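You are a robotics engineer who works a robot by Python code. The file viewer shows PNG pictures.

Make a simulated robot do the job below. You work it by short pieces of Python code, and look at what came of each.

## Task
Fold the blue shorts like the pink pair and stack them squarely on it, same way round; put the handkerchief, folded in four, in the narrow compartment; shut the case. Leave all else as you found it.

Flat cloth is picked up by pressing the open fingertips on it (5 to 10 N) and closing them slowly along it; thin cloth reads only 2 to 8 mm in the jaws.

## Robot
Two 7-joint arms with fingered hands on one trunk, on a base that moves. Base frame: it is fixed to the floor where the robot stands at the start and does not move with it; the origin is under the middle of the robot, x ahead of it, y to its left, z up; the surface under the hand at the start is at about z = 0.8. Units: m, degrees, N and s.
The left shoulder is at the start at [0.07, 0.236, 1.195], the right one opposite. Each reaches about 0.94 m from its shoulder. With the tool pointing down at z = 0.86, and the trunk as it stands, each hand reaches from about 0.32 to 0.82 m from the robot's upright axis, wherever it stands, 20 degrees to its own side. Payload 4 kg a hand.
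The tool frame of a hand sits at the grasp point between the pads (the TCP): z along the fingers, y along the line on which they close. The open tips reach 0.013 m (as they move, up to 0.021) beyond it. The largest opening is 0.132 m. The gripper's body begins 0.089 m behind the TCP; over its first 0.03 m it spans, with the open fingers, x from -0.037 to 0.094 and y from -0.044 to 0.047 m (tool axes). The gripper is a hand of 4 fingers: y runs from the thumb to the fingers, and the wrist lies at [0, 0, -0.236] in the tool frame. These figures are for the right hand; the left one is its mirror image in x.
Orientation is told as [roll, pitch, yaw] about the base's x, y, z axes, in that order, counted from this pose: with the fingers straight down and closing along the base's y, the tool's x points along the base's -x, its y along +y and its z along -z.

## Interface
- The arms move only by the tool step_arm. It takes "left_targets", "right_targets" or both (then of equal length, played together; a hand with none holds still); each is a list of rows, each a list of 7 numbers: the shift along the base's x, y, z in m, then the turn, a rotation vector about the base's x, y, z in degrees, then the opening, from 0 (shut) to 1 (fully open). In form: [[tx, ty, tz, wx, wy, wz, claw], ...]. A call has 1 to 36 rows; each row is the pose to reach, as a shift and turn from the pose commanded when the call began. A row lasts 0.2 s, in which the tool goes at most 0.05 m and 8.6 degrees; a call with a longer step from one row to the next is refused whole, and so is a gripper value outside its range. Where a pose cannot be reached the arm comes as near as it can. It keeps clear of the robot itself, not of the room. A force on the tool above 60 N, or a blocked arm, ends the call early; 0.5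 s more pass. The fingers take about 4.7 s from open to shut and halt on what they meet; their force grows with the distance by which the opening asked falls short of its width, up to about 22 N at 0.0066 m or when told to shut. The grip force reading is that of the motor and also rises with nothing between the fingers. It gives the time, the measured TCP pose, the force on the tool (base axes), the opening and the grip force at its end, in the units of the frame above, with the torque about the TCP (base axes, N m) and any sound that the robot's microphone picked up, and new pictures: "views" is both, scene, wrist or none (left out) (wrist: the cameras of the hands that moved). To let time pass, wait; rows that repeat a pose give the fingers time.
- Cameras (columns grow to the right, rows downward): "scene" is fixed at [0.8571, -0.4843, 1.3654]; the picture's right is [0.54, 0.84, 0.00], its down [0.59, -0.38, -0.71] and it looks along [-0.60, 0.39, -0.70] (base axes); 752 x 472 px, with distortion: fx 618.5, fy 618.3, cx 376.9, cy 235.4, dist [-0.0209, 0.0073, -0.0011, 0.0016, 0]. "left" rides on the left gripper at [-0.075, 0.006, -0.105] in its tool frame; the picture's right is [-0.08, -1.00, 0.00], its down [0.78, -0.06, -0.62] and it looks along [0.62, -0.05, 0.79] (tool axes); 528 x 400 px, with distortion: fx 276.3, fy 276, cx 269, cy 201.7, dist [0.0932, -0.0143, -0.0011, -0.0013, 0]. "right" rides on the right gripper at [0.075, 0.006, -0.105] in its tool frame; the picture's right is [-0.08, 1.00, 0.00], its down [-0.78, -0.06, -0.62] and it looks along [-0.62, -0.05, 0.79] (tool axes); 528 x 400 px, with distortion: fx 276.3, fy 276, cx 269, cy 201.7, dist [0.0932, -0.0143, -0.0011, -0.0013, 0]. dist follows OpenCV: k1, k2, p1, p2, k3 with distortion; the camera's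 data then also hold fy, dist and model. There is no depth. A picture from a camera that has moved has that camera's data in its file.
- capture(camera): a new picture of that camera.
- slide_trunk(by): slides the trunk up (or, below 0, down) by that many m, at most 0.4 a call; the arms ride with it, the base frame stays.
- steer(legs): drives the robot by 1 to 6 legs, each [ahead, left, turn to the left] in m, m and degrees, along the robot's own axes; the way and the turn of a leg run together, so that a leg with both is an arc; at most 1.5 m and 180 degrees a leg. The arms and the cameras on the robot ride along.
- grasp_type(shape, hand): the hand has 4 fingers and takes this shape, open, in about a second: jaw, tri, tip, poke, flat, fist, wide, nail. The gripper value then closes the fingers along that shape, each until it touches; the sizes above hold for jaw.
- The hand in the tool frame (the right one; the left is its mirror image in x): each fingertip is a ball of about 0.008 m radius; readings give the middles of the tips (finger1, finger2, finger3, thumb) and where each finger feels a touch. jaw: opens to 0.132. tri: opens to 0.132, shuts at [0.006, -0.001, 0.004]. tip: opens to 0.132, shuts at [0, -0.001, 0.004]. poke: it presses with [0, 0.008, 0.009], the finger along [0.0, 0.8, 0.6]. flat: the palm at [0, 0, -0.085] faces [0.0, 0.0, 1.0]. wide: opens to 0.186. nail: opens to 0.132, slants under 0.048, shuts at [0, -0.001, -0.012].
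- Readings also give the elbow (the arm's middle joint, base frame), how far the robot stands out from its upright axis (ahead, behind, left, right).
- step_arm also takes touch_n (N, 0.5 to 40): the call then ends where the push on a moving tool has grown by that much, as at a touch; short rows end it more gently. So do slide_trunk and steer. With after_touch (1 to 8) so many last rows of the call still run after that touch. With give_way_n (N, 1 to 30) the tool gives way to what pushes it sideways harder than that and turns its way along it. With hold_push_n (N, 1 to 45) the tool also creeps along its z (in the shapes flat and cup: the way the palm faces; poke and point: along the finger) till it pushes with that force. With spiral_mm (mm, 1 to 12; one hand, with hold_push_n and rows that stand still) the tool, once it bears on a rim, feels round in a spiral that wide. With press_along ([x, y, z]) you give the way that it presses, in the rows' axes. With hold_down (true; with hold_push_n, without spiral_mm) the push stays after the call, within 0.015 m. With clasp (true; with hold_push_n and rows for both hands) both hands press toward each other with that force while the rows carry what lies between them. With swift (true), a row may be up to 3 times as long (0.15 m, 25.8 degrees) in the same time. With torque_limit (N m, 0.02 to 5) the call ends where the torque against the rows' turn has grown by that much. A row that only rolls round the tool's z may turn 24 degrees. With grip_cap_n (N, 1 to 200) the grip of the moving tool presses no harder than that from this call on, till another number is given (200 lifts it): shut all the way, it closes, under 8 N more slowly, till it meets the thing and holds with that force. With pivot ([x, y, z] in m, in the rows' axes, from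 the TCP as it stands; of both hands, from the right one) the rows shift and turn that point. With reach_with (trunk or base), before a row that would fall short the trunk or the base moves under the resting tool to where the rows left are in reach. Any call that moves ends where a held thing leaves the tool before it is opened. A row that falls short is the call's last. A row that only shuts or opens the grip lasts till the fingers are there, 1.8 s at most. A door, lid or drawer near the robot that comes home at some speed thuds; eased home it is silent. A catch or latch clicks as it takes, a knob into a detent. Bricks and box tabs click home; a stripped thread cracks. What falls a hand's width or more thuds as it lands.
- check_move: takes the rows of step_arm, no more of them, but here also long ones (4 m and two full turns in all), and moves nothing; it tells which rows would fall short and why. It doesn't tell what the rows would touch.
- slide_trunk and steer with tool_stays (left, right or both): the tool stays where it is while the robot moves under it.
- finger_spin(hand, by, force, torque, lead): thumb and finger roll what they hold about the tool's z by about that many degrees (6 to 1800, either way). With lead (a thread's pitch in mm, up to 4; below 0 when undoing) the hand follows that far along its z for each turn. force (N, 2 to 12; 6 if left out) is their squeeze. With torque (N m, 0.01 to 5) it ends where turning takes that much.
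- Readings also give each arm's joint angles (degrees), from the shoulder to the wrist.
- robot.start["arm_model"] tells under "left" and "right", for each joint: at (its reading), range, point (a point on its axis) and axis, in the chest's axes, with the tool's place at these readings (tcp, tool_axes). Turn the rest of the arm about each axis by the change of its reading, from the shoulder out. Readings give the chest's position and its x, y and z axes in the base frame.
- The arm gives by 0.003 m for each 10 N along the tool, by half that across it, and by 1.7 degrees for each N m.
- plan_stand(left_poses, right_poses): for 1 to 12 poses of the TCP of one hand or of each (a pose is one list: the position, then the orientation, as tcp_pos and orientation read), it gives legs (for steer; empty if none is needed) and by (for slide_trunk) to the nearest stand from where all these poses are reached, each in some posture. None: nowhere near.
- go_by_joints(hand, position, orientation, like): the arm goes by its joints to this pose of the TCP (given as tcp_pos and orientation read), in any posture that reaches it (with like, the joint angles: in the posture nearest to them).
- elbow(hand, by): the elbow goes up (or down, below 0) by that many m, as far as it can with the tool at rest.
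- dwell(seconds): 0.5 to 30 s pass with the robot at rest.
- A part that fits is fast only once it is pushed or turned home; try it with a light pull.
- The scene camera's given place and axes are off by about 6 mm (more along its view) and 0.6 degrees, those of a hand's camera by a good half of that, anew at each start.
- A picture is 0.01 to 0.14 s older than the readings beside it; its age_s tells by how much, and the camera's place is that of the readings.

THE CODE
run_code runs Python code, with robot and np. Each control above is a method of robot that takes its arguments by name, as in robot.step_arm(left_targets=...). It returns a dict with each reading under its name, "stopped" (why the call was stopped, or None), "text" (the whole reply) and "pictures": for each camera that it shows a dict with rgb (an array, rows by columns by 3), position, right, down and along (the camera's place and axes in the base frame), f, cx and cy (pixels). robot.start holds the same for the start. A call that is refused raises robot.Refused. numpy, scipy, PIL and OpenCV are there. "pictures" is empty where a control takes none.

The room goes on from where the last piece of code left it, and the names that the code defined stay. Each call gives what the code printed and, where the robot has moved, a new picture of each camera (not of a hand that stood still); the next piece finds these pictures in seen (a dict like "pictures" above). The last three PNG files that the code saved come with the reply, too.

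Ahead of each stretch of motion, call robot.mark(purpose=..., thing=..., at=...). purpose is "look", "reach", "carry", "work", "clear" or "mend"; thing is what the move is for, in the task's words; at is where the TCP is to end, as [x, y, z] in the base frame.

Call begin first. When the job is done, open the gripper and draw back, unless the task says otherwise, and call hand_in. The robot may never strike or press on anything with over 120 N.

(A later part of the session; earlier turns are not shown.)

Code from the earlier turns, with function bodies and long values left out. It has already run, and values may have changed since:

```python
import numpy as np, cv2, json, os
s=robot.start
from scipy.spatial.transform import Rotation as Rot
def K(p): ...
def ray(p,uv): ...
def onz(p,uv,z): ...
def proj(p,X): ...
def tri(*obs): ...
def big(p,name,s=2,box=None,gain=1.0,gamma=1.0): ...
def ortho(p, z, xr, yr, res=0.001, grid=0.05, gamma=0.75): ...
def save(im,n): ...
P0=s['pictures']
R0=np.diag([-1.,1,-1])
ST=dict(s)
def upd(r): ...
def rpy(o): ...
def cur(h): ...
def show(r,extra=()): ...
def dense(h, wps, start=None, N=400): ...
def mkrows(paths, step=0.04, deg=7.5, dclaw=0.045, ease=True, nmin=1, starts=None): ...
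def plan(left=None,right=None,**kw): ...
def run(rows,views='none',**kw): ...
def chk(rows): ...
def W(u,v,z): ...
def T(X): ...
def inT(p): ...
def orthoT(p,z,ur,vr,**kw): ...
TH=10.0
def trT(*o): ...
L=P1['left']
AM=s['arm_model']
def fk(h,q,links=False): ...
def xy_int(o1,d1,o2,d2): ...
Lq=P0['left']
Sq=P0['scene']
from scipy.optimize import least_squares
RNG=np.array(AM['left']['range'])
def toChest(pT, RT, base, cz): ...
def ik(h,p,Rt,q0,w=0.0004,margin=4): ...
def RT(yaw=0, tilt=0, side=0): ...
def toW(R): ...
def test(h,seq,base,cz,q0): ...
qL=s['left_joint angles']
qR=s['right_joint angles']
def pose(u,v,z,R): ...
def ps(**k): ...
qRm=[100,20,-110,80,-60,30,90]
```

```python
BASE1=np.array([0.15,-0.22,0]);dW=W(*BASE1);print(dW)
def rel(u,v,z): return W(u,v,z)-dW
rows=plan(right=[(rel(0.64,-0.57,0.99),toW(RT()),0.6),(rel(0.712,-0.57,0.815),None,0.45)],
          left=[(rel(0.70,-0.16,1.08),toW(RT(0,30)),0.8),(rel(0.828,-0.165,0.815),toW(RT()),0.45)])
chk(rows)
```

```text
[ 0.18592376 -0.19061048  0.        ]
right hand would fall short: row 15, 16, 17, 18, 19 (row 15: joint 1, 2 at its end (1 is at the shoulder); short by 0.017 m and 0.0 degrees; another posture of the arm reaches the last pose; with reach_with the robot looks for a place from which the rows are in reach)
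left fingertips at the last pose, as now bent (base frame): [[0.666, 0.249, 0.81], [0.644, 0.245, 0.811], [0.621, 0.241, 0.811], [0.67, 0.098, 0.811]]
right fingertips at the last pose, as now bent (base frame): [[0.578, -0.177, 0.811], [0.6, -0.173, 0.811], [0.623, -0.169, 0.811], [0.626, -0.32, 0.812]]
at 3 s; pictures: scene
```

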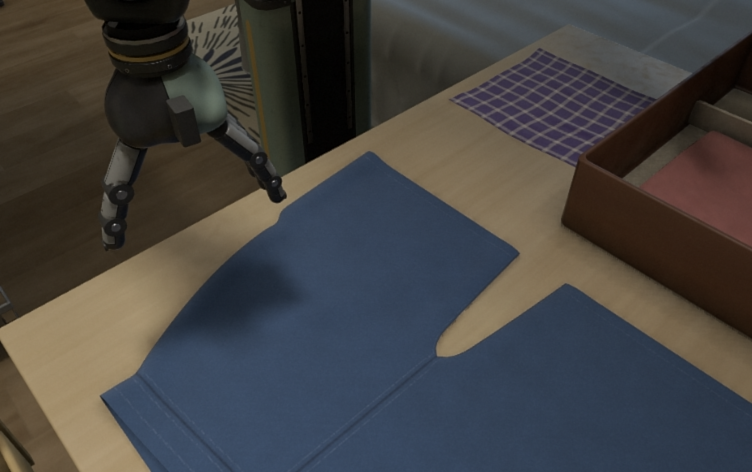

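```python
qa=np.array(ST['right_joint angles'])
pc,Rc=toChest((0.64,-0.57,0.99),RT().as_matrix()@R0,(0.15,-0.22,-10),1.195)
qb,e,a=ik('right',pc,Rc,[122,50,-126,110,-62,5,50]);print(qb.round(0),e,a)
for t in np.linspace(0,1,9):
    p,R,pts,_=fk('right',qa+(qb-qa)*t,True);print(round(t,2),(p+[0,0,1.195]).round(2),R[:,2].round(2),'elbow',(pts[3]+[0,0,1.195]).round(2))
for cz in(1.195,1.30):
  for bu in(-0.08,-0.15,-0.22):
    print(cz,bu)
    test('left',[((0.45,-0.16,1.04),RT(0,25)),((0.21,-0.16,0.83),RT(0,42))],(bu,-0.22,-10),cz,[131,32,-107,121,-80,13,-84])
    test('right',[((0.47,-0.57,0.94),RT(0,25)),((0.325,-0.57,0.83),RT(0,42))],(bu,-0.22,-10),cz,qb)
```

```text
[ 126.   38. -125.   99.  -75.   25.   46.] 1.1036650561170075e-07 6.792406485298543e-05
0.0 [ 0.4  -0.39  0.99] [ 0.01 -0.01 -1.  ] elbow [ 0.15 -0.51  1.39]
0.12 [ 0.39 -0.43  0.98] [ 0.08  0.14 -0.99] elbow [ 0.09 -0.55  1.34]
0.25 [ 0.39 -0.42  0.95] [ 0.13  0.32 -0.94] elbow [ 0.07 -0.57  1.28]
0.38 [ 0.41 -0.38  0.92] [ 0.13  0.48 -0.87] elbow [ 0.08 -0.58  1.21]
0.5 [ 0.44 -0.31  0.91] [ 0.07  0.58 -0.81] elbow [ 0.14 -0.57  1.17]
0.62 [ 0.46 -0.25  0.91] [-0.03  0.59 -0.81] elbow [ 0.2  -0.55  1.16]
0.75 [ 0.48 -0.21  0.92] [-0.1   0.49 -0.87] elbow [ 0.27 -0.52  1.2 ]
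0.88 [ 0.5  -0.21  0.94] [-0.1   0.28 -0.95] elbow [ 0.31 -0.48  1.27]
1.0 [ 0.54 -0.26  0.99] [ 0.  0. -1.] elbow [ 0.31 -0.43  1.35]
1.195 -0.08
left [ 0.45 -0.16  1.04] err 0.000 0.0 [ 128.   32. -109.  125.  -78.    3.  -80.] elbow [0.31 0.4  1.38]
left [ 0.21 -0.16  0.83] err 0.043 15.9 [ 106.  -19. -126.  140.  -80.  -20.  -10.] elbow [0.38 0.1  1.27]
right [ 0.47 -0.57  0.94] err 0.000 0.0 [ 120.   48. -125.  111.  -56.   -5.   50.] elbow [ 0.29 -0.48  1.3 ]
right [ 0.32 -0.57  0.83] err 0.000 0.0 [ 102.   79. -140.  138.  -15.  -46.   13.] elbow [ 0.16 -0.57  1.19]
1.195 -0.15
left [ 0.45 -0.16  1.04] err 0.000 0.0 [ 126.   31. -113.  111.  -75.    2.  -93.] elbow [0.33 0.39 1.37]
left [ 0.21 -0.16  0.83] err 0.024 7.3 [ 108.  -19. -134.  140.  -80.  -30.   -9.] elbow [0.38 0.1  1.28]
right [ 0.47 -0.57  0.94] err 0.000 0.0 [ 116.   39. -125.   95.  -53.    0.   46.] elbow [ 0.33 -0.43  1.3 ]
right [ 0.32 -0.57  0.83] err 0.000 0.0 [ 103.   66. -136.  128.  -21.  -42.   26.] elbow [ 0.23 -0.54  1.21]
1.195 -0.22
left [ 0.45 -0.16  1.04] err 0.000 0.0 [ 123.   28. -116.   96.  -71.    4. -104.] elbow [0.34 0.37 1.36]
left [ 0.21 -0.16  0.83] err 0.000 0.0 [ 109.  -16. -141.  139.  -80.  -41.  -11.] elbow [0.39 0.13 1.28]
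right [ 0.47 -0.57  0.94] err 0.000 0.0 [ 111.   29. -125.   77.  -50.    8.   41.] elbow [ 0.37 -0.38  1.29]
right [ 0.32 -0.57  0.83] err 0.000 0.0 [ 103.   56. -134.  117.  -23.  -35.   33.] elbow [ 0.28 -0.51  1.22]
1.3 -0.08
left [ 0.45 -0.16  1.04] err 0.000 0.0 [ 117.   30. -116.  126.  -73.  -12.  -77.] elbow [0.35 0.39 1.43]
left [ 0.21 -0.16  0.83] err 0.022 14.9 [  89.  -19. -143.  134.  -80.  -44.   -9.] elbow [0.39 0.11 1.27]
right [ 0.47 -0.57  0.94] err 0.000 0.0 [ 108.   46. -129.  107.  -44.  -14.   46.] elbow [ 0.32 -0.47  1.36]
right [ 0.32 -0.57  0.83] err 0.000 0.0 [  82.   66. -143.  125.   17.  -45.   -2.] elbow [ 0.22 -0.54  1.25]
1.3 -0.15
left [ 0.45 -0.16  1.04] err 0.000 0.0 [ 115.   31. -117.  112.  -69.  -11.  -91.] elbow [0.36 0.39 1.42]
left [ 0.21 -0.16  0.83] err 0.014 9.4 [  91.  -14. -143.  129.  -80.  -45.  -17.] elbow [0.4  0.14 1.28]
right [ 0.47 -0.57  0.94] err 0.000 0.0 [ 104.   38. -128.   92.  -43.   -7.   44.] elbow [ 0.35 -0.43  1.36]
right [ 0.32 -0.57  0.83] err 0.000 0.0 [  87.   57. -141.  116.    4.  -42.   15.] elbow [ 0.27 -0.51  1.27]
1.3 -0.22
left [ 0.45 -0.16  1.04] err 0.000 0.0 [ 112.   28. -118.   97.  -65.   -7. -103.] elbow [0.37 0.38 1.41]
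left [ 0.21 -0.16  0.83] err 0.005 3.0 [  88.   -3. -143.  123.  -80.  -55.  -30.] elbow [0.41 0.2  1.27]
right [ 0.47 -0.57  0.94] err 0.000 0.0 [ 100.   28. -126.   73.  -42.    2.   39.] elbow [ 0.38 -0.38  1.34]
right [ 0.32 -0.57  0.83] err 0.000 0.0 [  88.   49. -136.  106.   -5.  -36.   24.] elbow [ 0.31 -0.48  1.27]
at 3 s; pictures: none, as the robot has not moved
```

```python
tgt=rel(0.64,-0.57,0.99)
robot.mark(purpose='reach',thing='blue shorts, far waist corner',at=list(tgt.round(3)))
r=upd(robot.go_by_joints(hand='right',position=list(tgt),orientation=[0,0,TH],like=[122,45,-126,102,-68,15,48]));show(r)
```

```text
t 9.2 stopped: None
left tcp_pos=[0.5302, 0.2509, 1.1201] orientation=[0.0, -55.1, 9.8] force=[0.1, 0.9, -0.1] finger_gap=0.132 grasp_force=0.0 joint angles=[150.5, 43.9, -126.7, 144.2, -74.7, -22.6, -77.0] elbow=[0.218, 0.4581, 1.417]
right tcp_pos=[0.5433, -0.2595, 0.9904] orientation=[0.0, 0.2, 10.1] force=[0.1, 0.1, 0.1] finger_gap=0.132 grasp_force=0.1 joint angles=[127.5, 38.1, -126.3, 100.2, -73.9, 26.2, 46.4] elbow=[0.3101, -0.4298, 1.3549]
base [0.0001, -0.0002, 0.0] chest [0.0036, 0.0001, 1.1935]
at 9 s; pictures: scene, right
```

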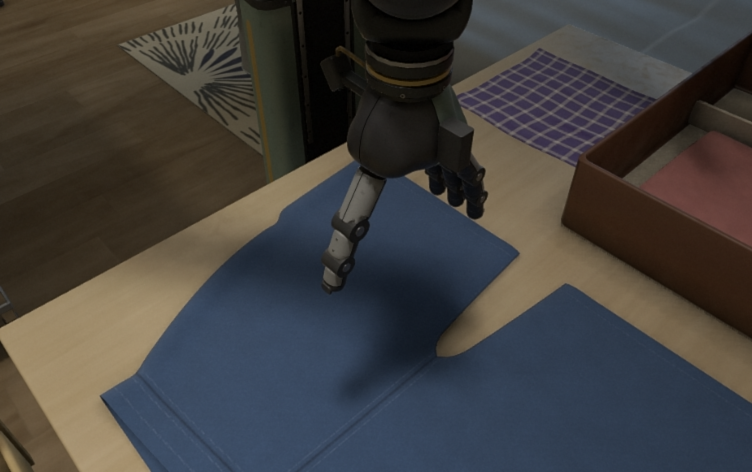

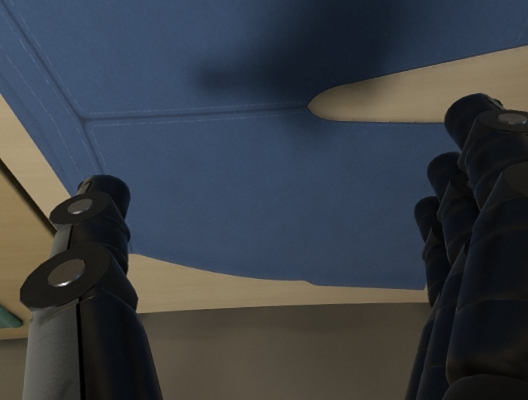

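```python
P2=seen
robot.mark(purpose='reach',thing='blue shorts, far corners',at=list(W(0.64,-0.57,0.99).round(3)))
r=upd(robot.steer(legs=[[float(dW[0]),float(dW[1]),0]]));show(r)
P3={c:robot.capture(camera=c)['pictures'][c] for c in('left','right','scene')}
save(orthoT(P3['left'],0.806,(0.55,1.0),(-0.4,0.2),res=0.0005),'a.png')
save(orthoT(P3['right'],0.806,(0.55,1.0),(-0.8,-0.3),res=0.0005),'b.png')
big(P3['left'],'c.png',2.5,gain=1.3,gamma=0.75)
```

```text
t 11.5 stopped: None
left tcp_pos=[0.7161, 0.0641, 1.1199] orientation=[0.1, -55.0, 10.0] force=[0.2, 1.0, 0.0] finger_gap=0.132 grasp_force=0.0 joint angles=[150.4, 43.9, -126.7, 144.2, -74.7, -22.6, -77.1] elbow=[0.4019, 0.2712, 1.4172]
right tcp_pos=[0.7315, -0.4463, 0.9894] orientation=[0.0, 0.3, 10.4] force=[0.0, -0.2, 0.0] finger_gap=0.132 grasp_force=0.1 joint angles=[127.5, 38.1, -126.3, 100.1, -73.9, 26.2, 46.4] elbow=[0.4989, -0.617, 1.3549]
base [0.1879, -0.1881, 0.3] chest [0.1909, -0.1897, 1.1935]
at 12 s; pictures: scene, right, left, a.png, b.png, c.png
```

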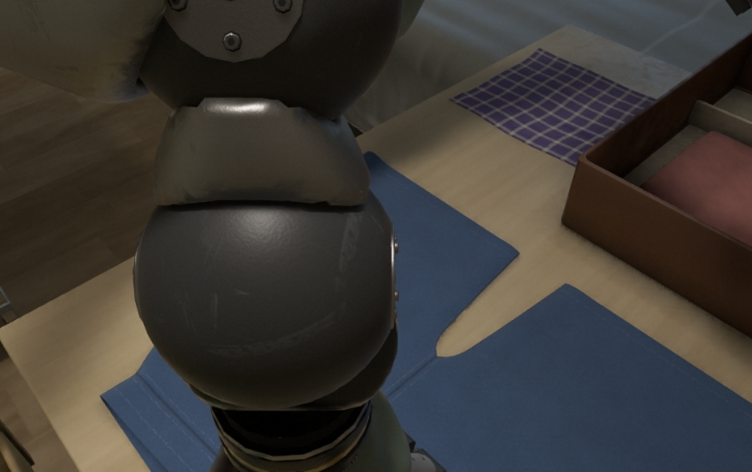

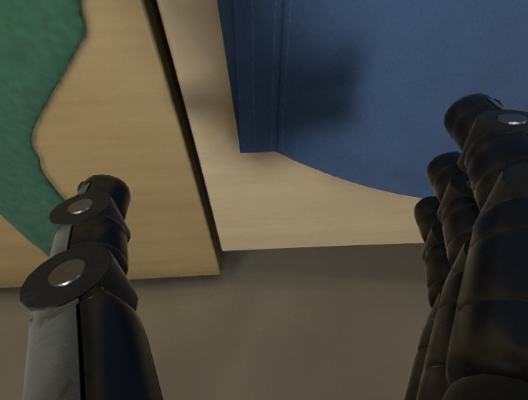

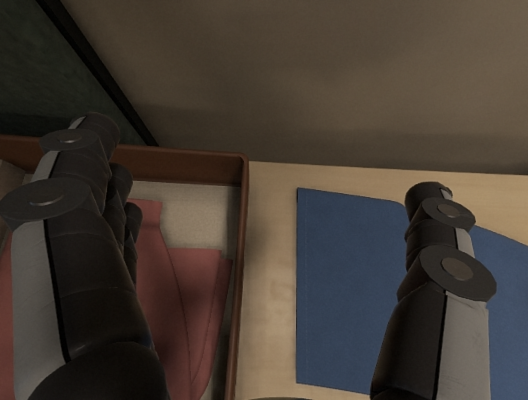

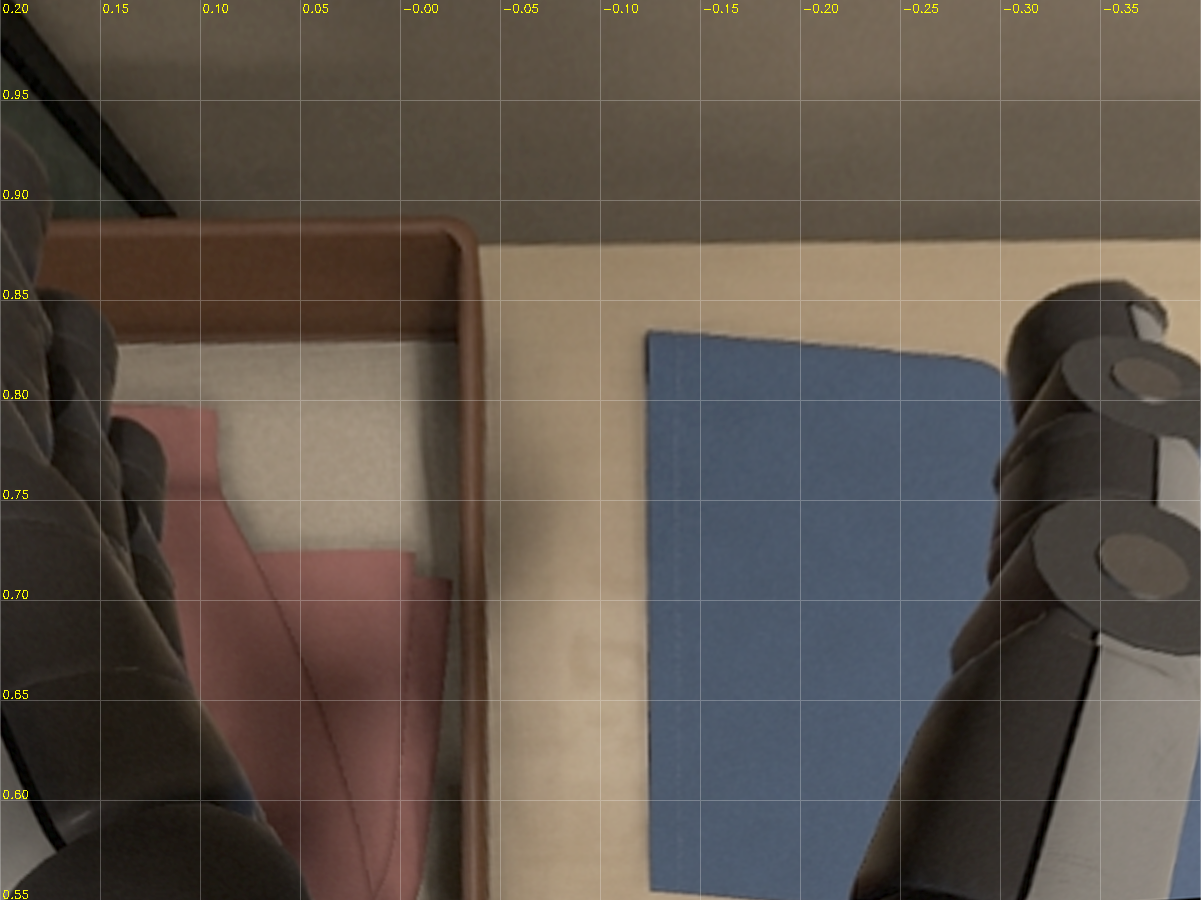

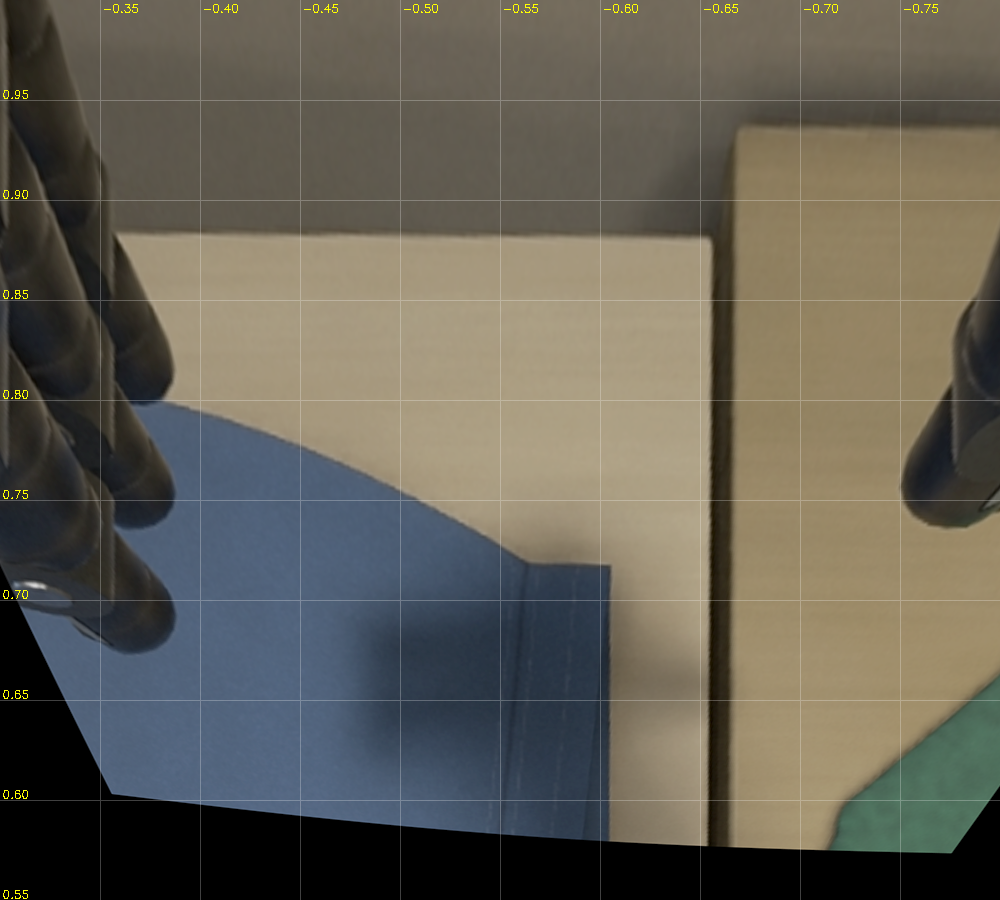

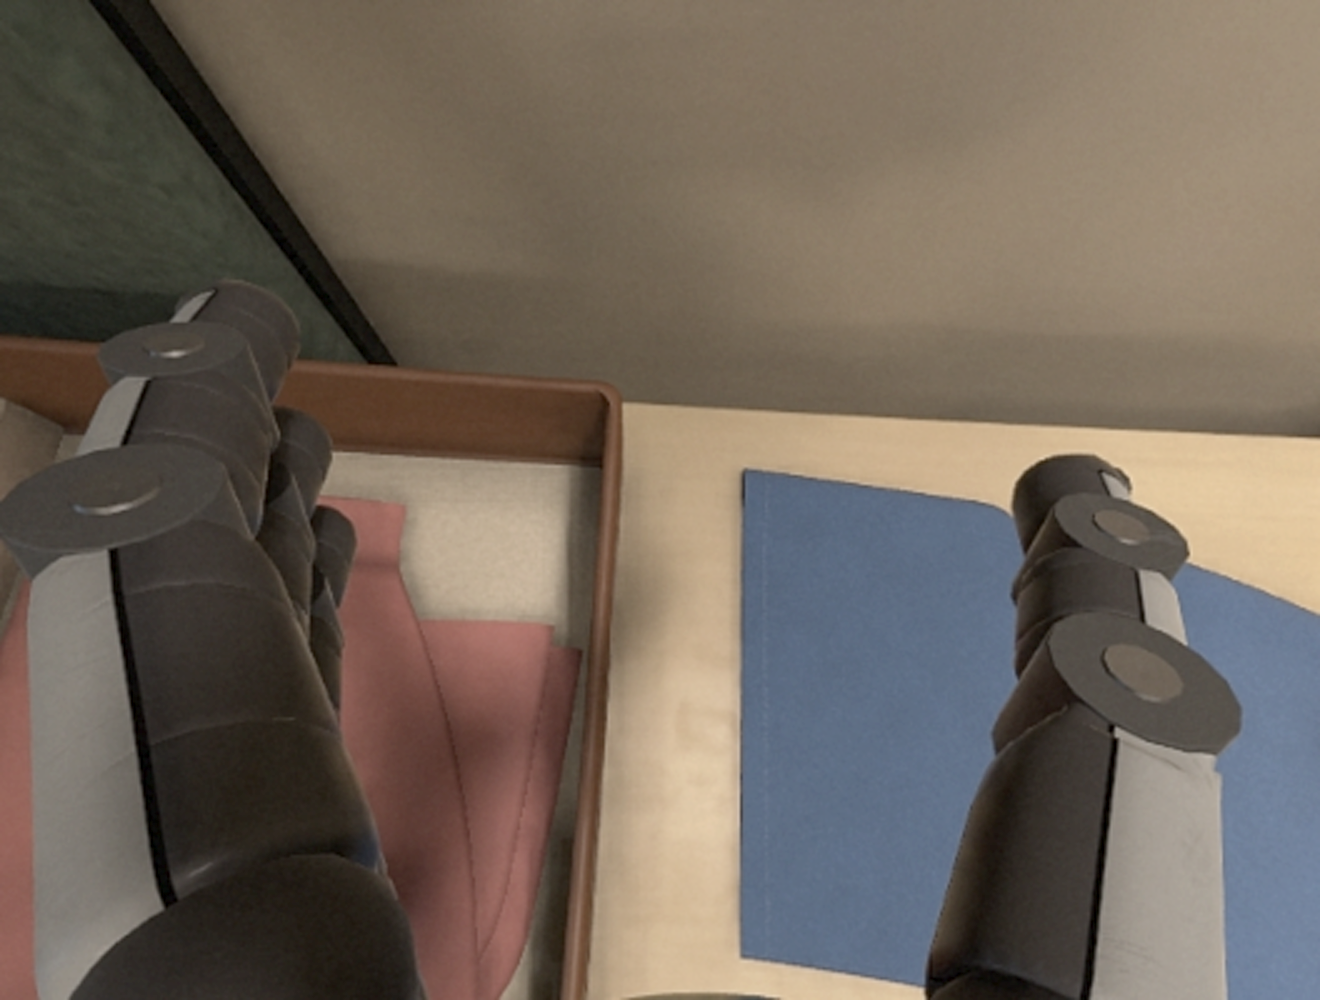

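```python
L3=P3['left'];R3=P3['right']
def vline(p1,uv1,p2,uv2):
    return T(xy_int(p1['position'],ray(p1,uv1),p2['position'],ray(p2,uv2))).round(3)
print('green front edge',vline(L,(662/2.5,70/2.5),L3,(240/2.5,200/2.5)),vline(L,(662/2.5,70/2.5),L3,(100/2.5,5/2.5)))
print('green back edge (v same)',T(ray(L3,(300/2.5,215/2.5))),T(L3['position']))
print('neighbour corner',trT((R3,(219,274)),(P0['right'],(622/2.5,920/2.5))))
print('table far right corner',trT((R3,(222,250)),(P0['right'],(620/2.5,891/2.5))))
print('waist far corner',trT((R3,(240,152)),(P0['right'],(616/2.5,801/2.5))))
print('hem far corner',trT((L3,(745/2.5,469/2.5)),(L,(1040/2.5,292/2.5))))
print('case far right rim',trT((L3,(613/2.5,388/2.5)),(L,(990/2.5,178/2.5))))
print('case floor far right',trT((L3,(602/2.5,466/2.5)),(L,(910/2.5,291/2.5))))
print('pink band corner',trT((L3,(404/2.5,504/2.5)),(L,(746/2.5,316/2.5))))
print('pink hem corner',trT((L3,(553/2.5,626/2.5)),(L,(885/2.5,417/2.5))))
print('pink hem2 corner',trT((L3,(582/2.5,650/2.5)),(L,(913/2.5,436/2.5))))
```

```text
green front edge [0.924 0.16  0.883] [0.929 0.16  0.879]
green back edge (v same) [ 0.54707886  0.41294934 -0.72813293] [ 0.67291619 -0.05589992  1.24      ]
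neighbour corner (array([ 0.9285, -0.6661,  0.8127]), [np.float64(0.7), np.float64(0.5)])
table far right corner (array([ 0.8738, -0.6516,  0.8122]), [np.float64(1.0), np.float64(0.6)])
waist far corner (array([ 0.7061, -0.6009,  0.8277]), [np.float64(0.7), np.float64(0.4)])
hem far corner (array([ 0.8341, -0.125 ,  0.8059]), [np.float64(0.1), np.float64(0.1)])
case far right rim (array([ 0.8388, -0.0378,  0.9042]), [np.float64(0.3), np.float64(0.3)])
case floor far right (array([ 0.8294, -0.0295,  0.8063]), [np.float64(0.0), np.float64(0.0)])
pink band corner (array([0.7946, 0.091 , 0.8132]), [np.float64(1.1), np.float64(0.9)])
pink hem corner (array([ 0.7244, -0.0066,  0.81  ]), [np.float64(1.4), np.float64(1.2)])
pink hem2 corner (array([ 0.7111, -0.0252,  0.8103]), [np.float64(1.6), np.float64(1.4)])
at 12 s; pictures: none, as the robot has not moved
```

```python
C0=0.34
rows=plan(left=[(W(0.77,-0.15,1.01),toW(RT(0,24)),0.68),(W(0.812,-0.166,0.90),toW(RT(0,5)),0.45),(W(0.819,-0.166,0.835),toW(RT(0,2)),C0)],
          right=[(W(0.675,-0.565,0.94),toW(RT(-5,0)),0.68),(W(0.705,-0.563,0.88),toW(RT(-10,0)),0.45),(W(0.710,-0.563,0.835),toW(RT(-12,0)),C0)],dclaw=0.042)
print(len(rows['left_targets']));c=chk(rows)
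if 'every row is in reach' in c['text']:
    robot.mark(purpose='reach',thing='blue shorts, far corners',at=list(W(0.819,-0.166,0.835).round(3)))
    r=run(rows,views='both');show(r);print(r['left_fingertips'],r['right_fingertips'])
    P4=r['pictures']
```

```text
17
every row is in reach
left fingertips at the last pose, as now bent (base frame): [[0.843, 0.056, 0.832], [0.821, 0.052, 0.831], [0.798, 0.048, 0.83], [0.847, -0.095, 0.832]]
right fingertips at the last pose, as now bent (base frame): [[0.776, -0.356, 0.83], [0.799, -0.357, 0.83], [0.822, -0.358, 0.831], [0.794, -0.506, 0.832]]
t 16.2 stopped: None
left tcp_pos=[0.833, -0.0207, 0.8361] orientation=[0.0, -2.2, 10.0] force=[0.0, 0.1, 0.0] finger_gap=0.0447 grasp_force=0.0 joint angles=[102.8, 17.0, -125.1, 71.1, -62.7, 19.2, -114.7] elbow=[0.5899, 0.1258, 1.2521]
right tcp_pos=[0.7964, -0.4302, 0.8351] orientation=[0.1, -0.2, -2.0] force=[-0.1, 0.1, 0.1] finger_gap=0.0455 grasp_force=0.1 joint angles=[105.7, 29.7, -126.8, 82.0, -62.7, 17.0, 54.4] elbow=[0.5659, -0.5728, 1.261]
base [0.1879, -0.1881, 0.3] chest [0.1916, -0.1892, 1.1944]
left joints allow a turn about the tool's z of [70.0, -300.0]
right joints allow a turn about the tool's z of [130.0, -230.0]
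[[-0.0236, 0.0297, 0.0053], [0.0001, 0.0297, 0.0057], [0.0229, 0.0291, 0.0054], [0.0, -0.0321, 0.0024]] [[0.0233, 0.03, 0.0052], [-0.0002, 0.0306, 0.0042], [-0.0238, 0.0301, 0.0048], [0.0, -0.0317, 0.0032]]
at 16 s; pictures: scene, right, left
```

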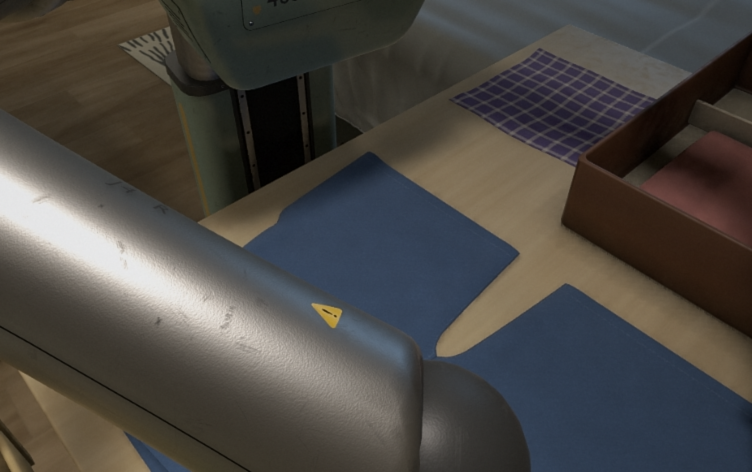

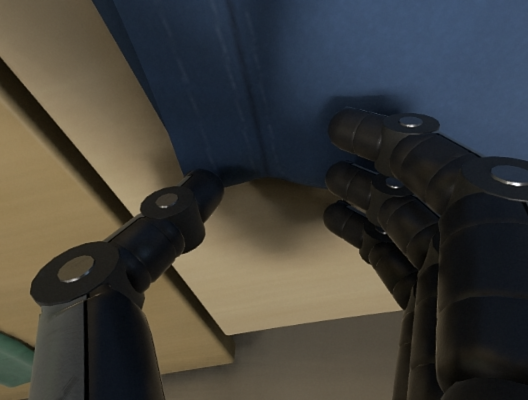

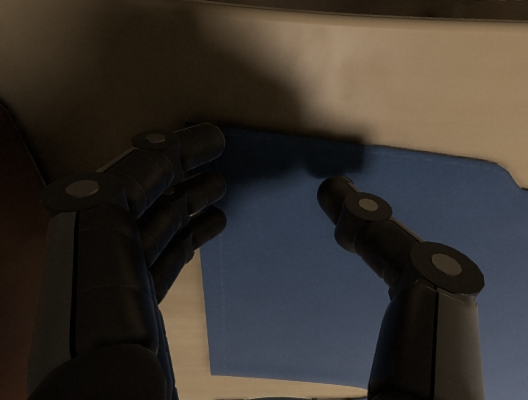

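```python
def tipsW(h,st=None):
    st=st or ST;p=np.array(st[h+'_tcp_pos']);R=rpy(st[h+'_orientation']).as_matrix()@R0
    return p+np.array(st[h+'_fingertips'])@R.T
def landing(h,p,z,name,s=3,gamma=0.6,off=(0,0,0)):
    im=cv2.resize(p['rgb'],None,fx=s,fy=s,interpolation=cv2.INTER_CUBIC);im=((im/255.)**gamma*255).astype(np.uint8)
    for t in tipsW(h):
        a=proj(p,t)[0]*s+(s-1)/2;cv2.circle(im,tuple(a.astype(int)),4,(0,255,0),-1)
        t=t+W(*off)
        ring=np.array([[t[0]+0.008*np.cos(k),t[1]+0.008*np.sin(k),z] for k in np.linspace(0,2*np.pi,24)])
        cv2.polylines(im,[(proj(p,ring)*s+(s-1)/2).astype(np.int32)],True,(255,255,0),1)
    save(im,name)
landing('left',P4['left'],0.806,'a.png');landing('right',P4['right'],0.806,'b.png')
print([T(t).round(4) for t in tipsW('left')]);print([T(t).round(4) for t in tipsW('right')])
print('left cam edge',[T(onz(P4['left'],uv,0.806)).round(4) for uv in[(186,123),(300,135),(400,147),(210,374)]])
print('right cam',[T(onz(P4['right'],uv,0.808)).round(4) for uv in[(262,178),(225,186),(180,170),(325,188)]])
print(trT((P4['right'],(262,178)),(R3,(276,151))))
print(trT((P4['left'],(210,374)),(L3,(741/2.5,956/2.5))))
```

```text
[array([ 0.8405, -0.1353,  0.8317]), array([ 0.8169, -0.1353,  0.8304]), array([ 0.7941, -0.1359,  0.8298]), array([ 0.8168, -0.1971,  0.8337])]
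[array([ 0.6931, -0.5278,  0.8299]), array([ 0.7162, -0.5321,  0.831 ]), array([ 0.7392, -0.5375,  0.8304]), array([ 0.703 , -0.593 ,  0.8318])]
left cam edge [array([ 0.8335, -0.1227,  0.806 ]), array([ 0.8318, -0.1804,  0.806 ]), array([ 0.8285, -0.2336,  0.806 ]), array([ 0.5615, -0.123 ,  0.806 ])]
right cam [array([ 0.7196, -0.5686,  0.808 ]), array([ 0.7188, -0.5909,  0.808 ]), array([ 0.7018, -0.6104,  0.808 ]), array([ 0.7368, -0.5353,  0.808 ])]
(array([ 0.7043, -0.5632,  0.8329]), [np.float64(0.7), np.float64(0.3)])
(array([ 0.5549, -0.1241,  0.8038]), [np.float64(1.8), np.float64(1.5)])
at 16 s; pictures: a.png, b.png
```

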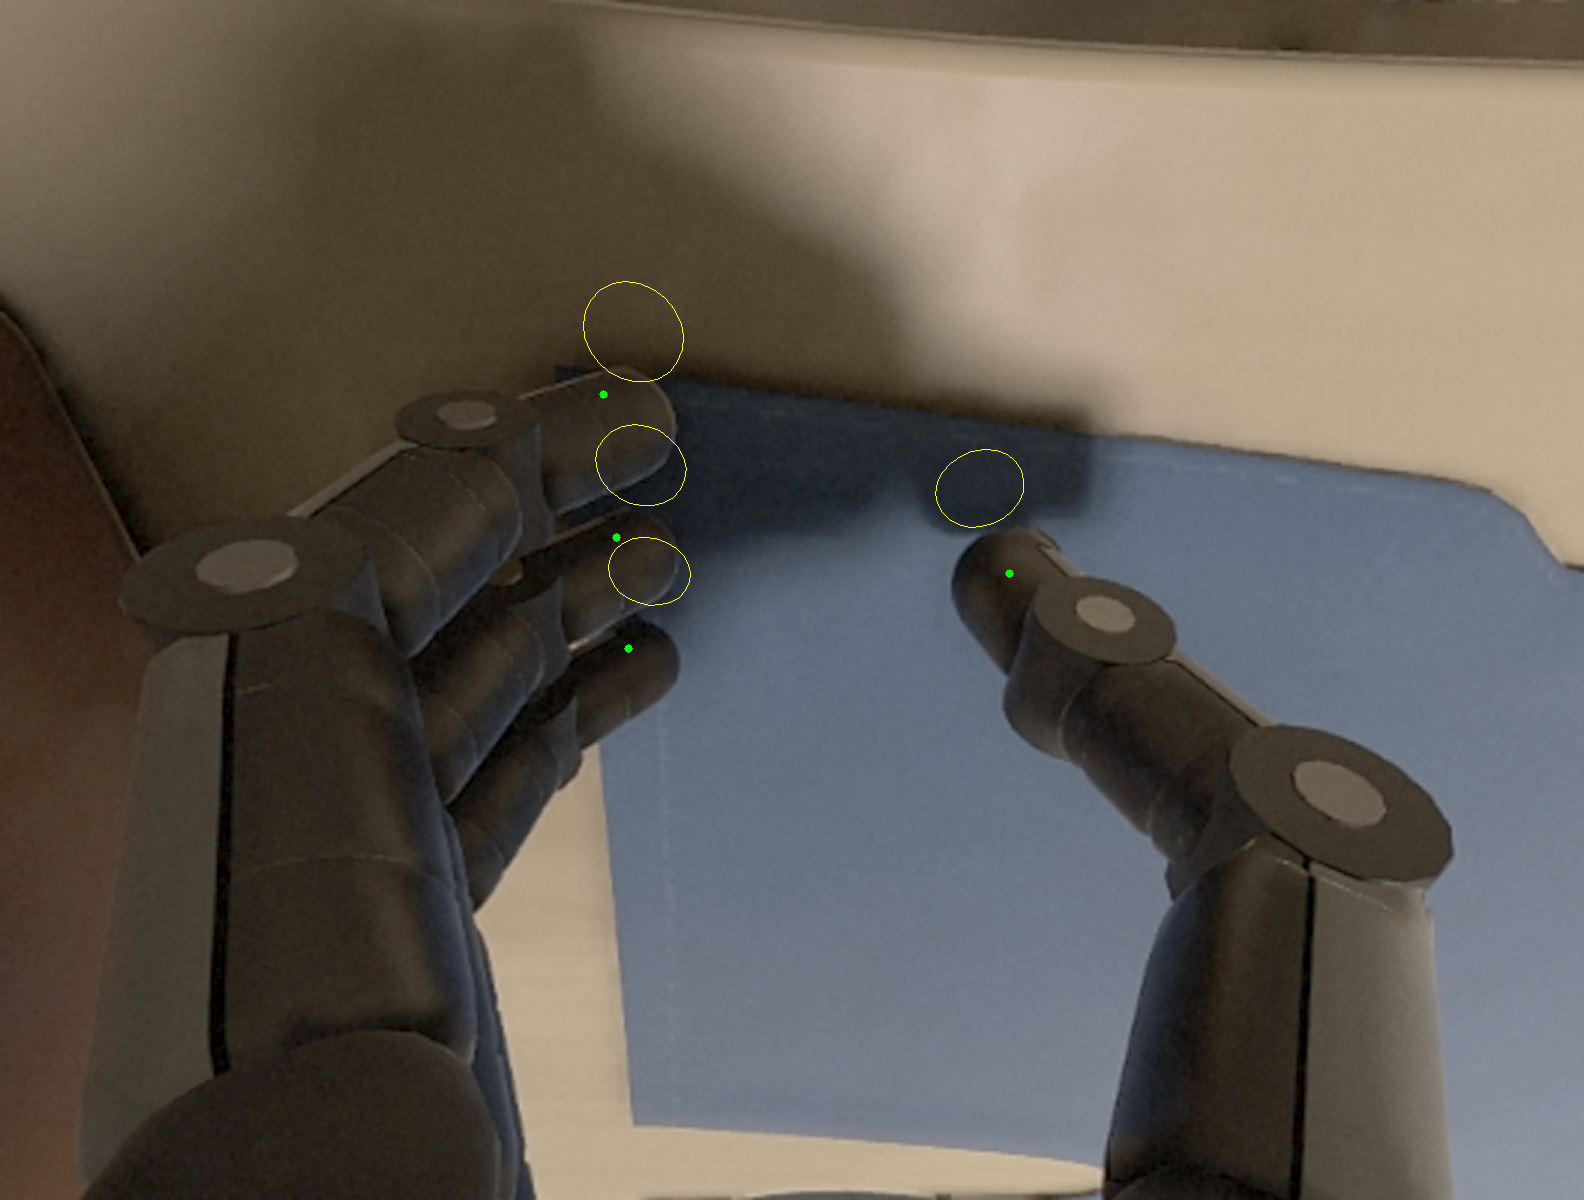

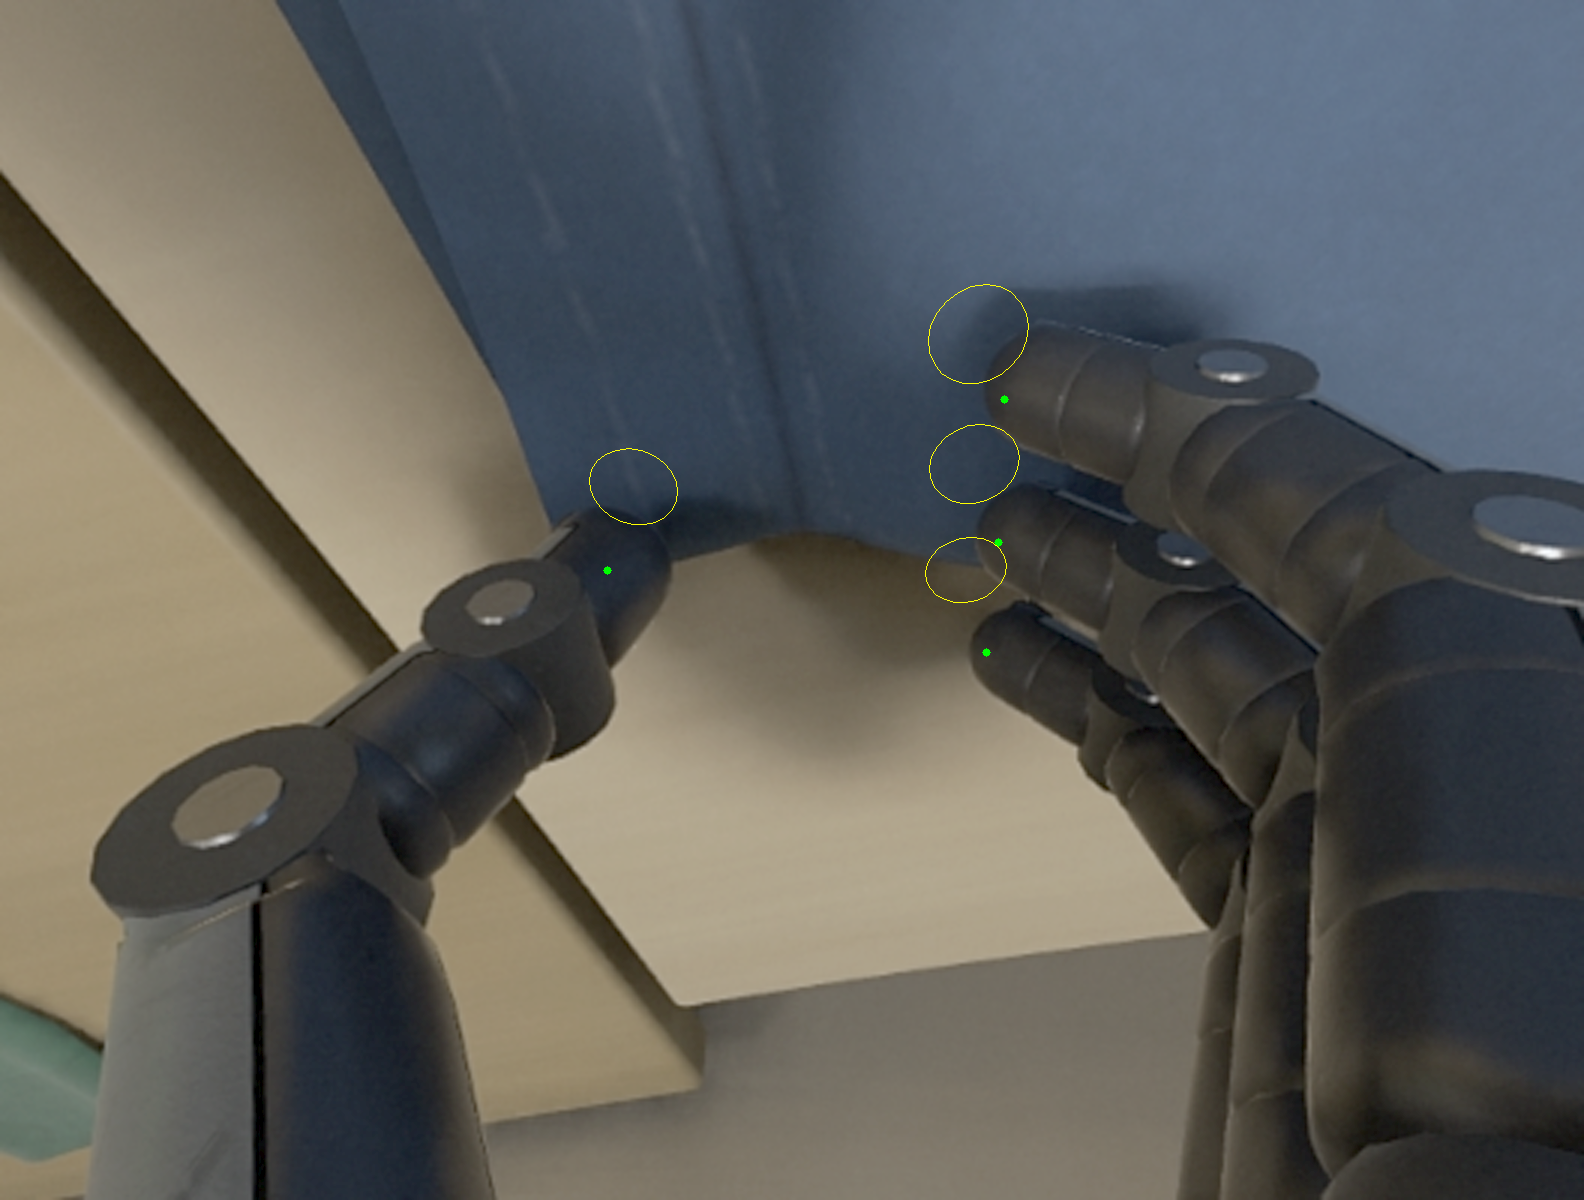

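```python
def row(d=(0,0,0),c=0.,w=(0,0,0)): return [float(x) for x in list(W(*d))+list(W(*w))+[c]]
robot.mark(purpose='reach',thing='blue shorts, far corners',at=list(W(0.82,-0.166,0.817).round(3)))
n=9
lr=[row((0.003*min(1,(i+1)/3),0,0),C0) for i in range(n)];rr=[row((0,0,0),C0) for i in range(n)]
r=run({'left_targets':lr,'right_targets':rr},views='wrist',hold_push_n=7);print(r['text'])
```

```text
time: 18.5
left_tcp_pos: [0.8368, -0.0196, 0.8171]
left_orientation: [0.2, -2.1, 10.0]
left_force: [-1.0, 0.2, 6.9]
left_mean force: [-0.41, 0.01, 2.87]
left_torque: [0.07, 0.06, 0.0]
left_finger_gap: 0.0454
left_grasp_force: 0.0
left_shape: jaw
left_fingertips: [[-0.0236, 0.0297, 0.0053], [0.0001, 0.0297, 0.0057], [0.0229, 0.0291, 0.0054], [0.0, -0.0321, 0.0024]]
left_joint angles: [100.4, 15.7, -125.9, 67.9, -61.4, 19.2, -115.8]
left_elbow: [0.5931, 0.1181, 1.2381]
right_tcp_pos: [0.7965, -0.4308, 0.8177]
right_orientation: [-0.1, -0.3, -2.0]
right_force: [-0.5, -0.3, 7.1]
right_mean force: [0.02, -0.24, 2.91]
right_torque: [-0.17, 0.02, -0.01]
right_finger_gap: 0.0451
right_grasp_force: 0.1
right_shape: jaw
right_fingertips: [[0.0233, 0.03, 0.0052], [-0.0002, 0.0306, 0.0042], [-0.0238, 0.0301, 0.0048], [-0.0006, -0.0324, 0.0046]]
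right_joint angles: [103.5, 29.2, -127.0, 80.6, -61.5, 15.9, 54.0]
right_elbow: [0.5689, -0.57, 1.25]
left joints allow a turn about the tool's z of: [70.0, -300.0]
right joints allow a turn about the tool's z of: [130.0, -230.0]
trunk travel left (down, up): [-0.673, 0.267]
robot x, y, heading: [0.1879, -0.1881, 0.3]
stands out: [0.74, 0.29, 0.39, 0.47]
chest position: [0.1899, -0.1894, 1.1946]
chest axes: [[1.0, 0.0055, -0.0029], [-0.0055, 1.0, 0.0003], [0.0029, -0.0003, 1.0]]
at 19 s; pictures: scene, right, left
```

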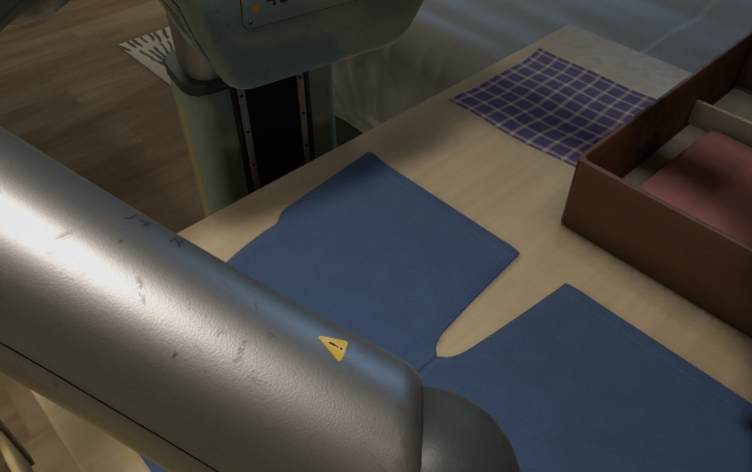

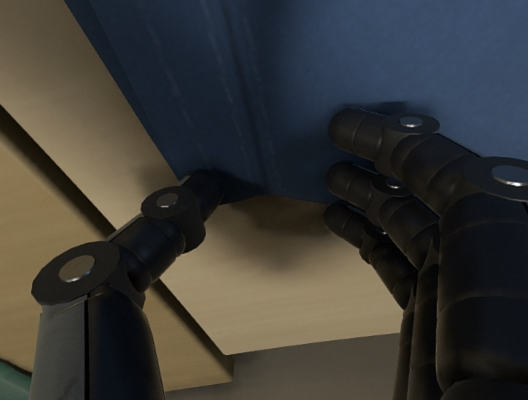

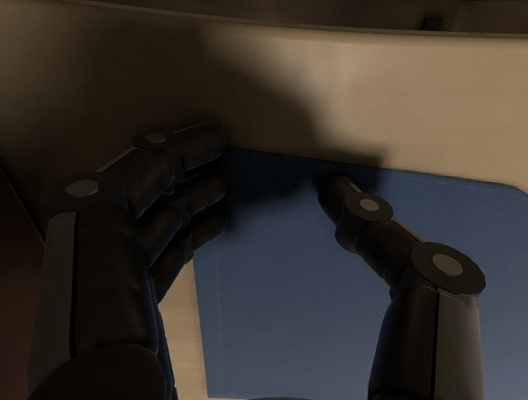

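```python
robot.mark(purpose='reach',thing='blue shorts, pinch far corners',at=list(W(0.82,-0.185,0.817).round(3)))
n=12;fr=list(np.arange(1,n+1)/n)+[1,1,1]
lr=[row((0,-0.018*f,0),C0*(1-f)) for f in fr];rr=[row((0.018*f*np.sin(np.radians(12)),0.018*f,0),C0*(1-f)) for f in fr]
r=run({'left_targets':lr,'right_targets':rr},views='wrist',hold_push_n=7);print(r['text'])
big(r['pictures']['left'],'a.png',2.5,gamma=0.55);big(r['pictures']['right'],'b.png',2.5,gamma=0.55)
```

```text
time: 22.0
left_tcp_pos: [0.8403, -0.0372, 0.8187]
left_orientation: [0.1, -2.3, 10.1]
left_force: [-1.2, 2.0, 11.5]
left_mean force: [-0.97, 1.52, 9.81]
left_torque: [0.06, 0.0, -0.02]
left_finger_gap: 0.0
left_grasp_force: 16.2
left_shape: jaw
left_fingertips: [[-0.0219, 0.0012, 0.0049], [-0.0001, 0.0077, 0.0076], [0.0227, 0.0023, 0.0062], [0.0001, -0.0054, 0.0054]]
left_joint angles: [99.9, 13.2, -125.5, 65.8, -61.8, 19.8, -115.0]
left_elbow: [0.5969, 0.103, 1.236]
right_tcp_pos: [0.797, -0.4129, 0.8163]
right_orientation: [0.2, -0.3, -2.0]
right_force: [-1.5, -2.3, 8.6]
right_mean force: [-1.13, -2.24, 8.26]
right_torque: [0.04, -0.02, 0.0]
right_finger_gap: 0.0047
right_grasp_force: 22.1
right_shape: jaw
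right_fingertips: [[0.0233, 0.0043, 0.0016], [0.0, 0.0132, 0.005], [-0.0228, 0.0005, 0.0005], [-0.0009, -0.0032, 0.0001]]
right_joint angles: [102.6, 27.5, -125.8, 80.1, -61.8, 15.7, 55.4]
right_elbow: [0.5739, -0.56, 1.2471]
left joints allow a turn about the tool's z of: [70.0, -300.0]
right joints allow a turn about the tool's z of: [120.0, -240.0]
trunk travel left (down, up): [-0.673, 0.267]
robot x, y, heading: [0.1879, -0.188, 0.3]
stands out: [0.75, 0.29, 0.37, 0.46]
chest position: [0.189, -0.1893, 1.1944]
chest axes: [[1.0, 0.0056, -0.0021], [-0.0056, 1.0, 0.0004], [0.0021, -0.0003, 1.0]]
at 22 s; pictures: scene, right, left, a.png, b.png
```

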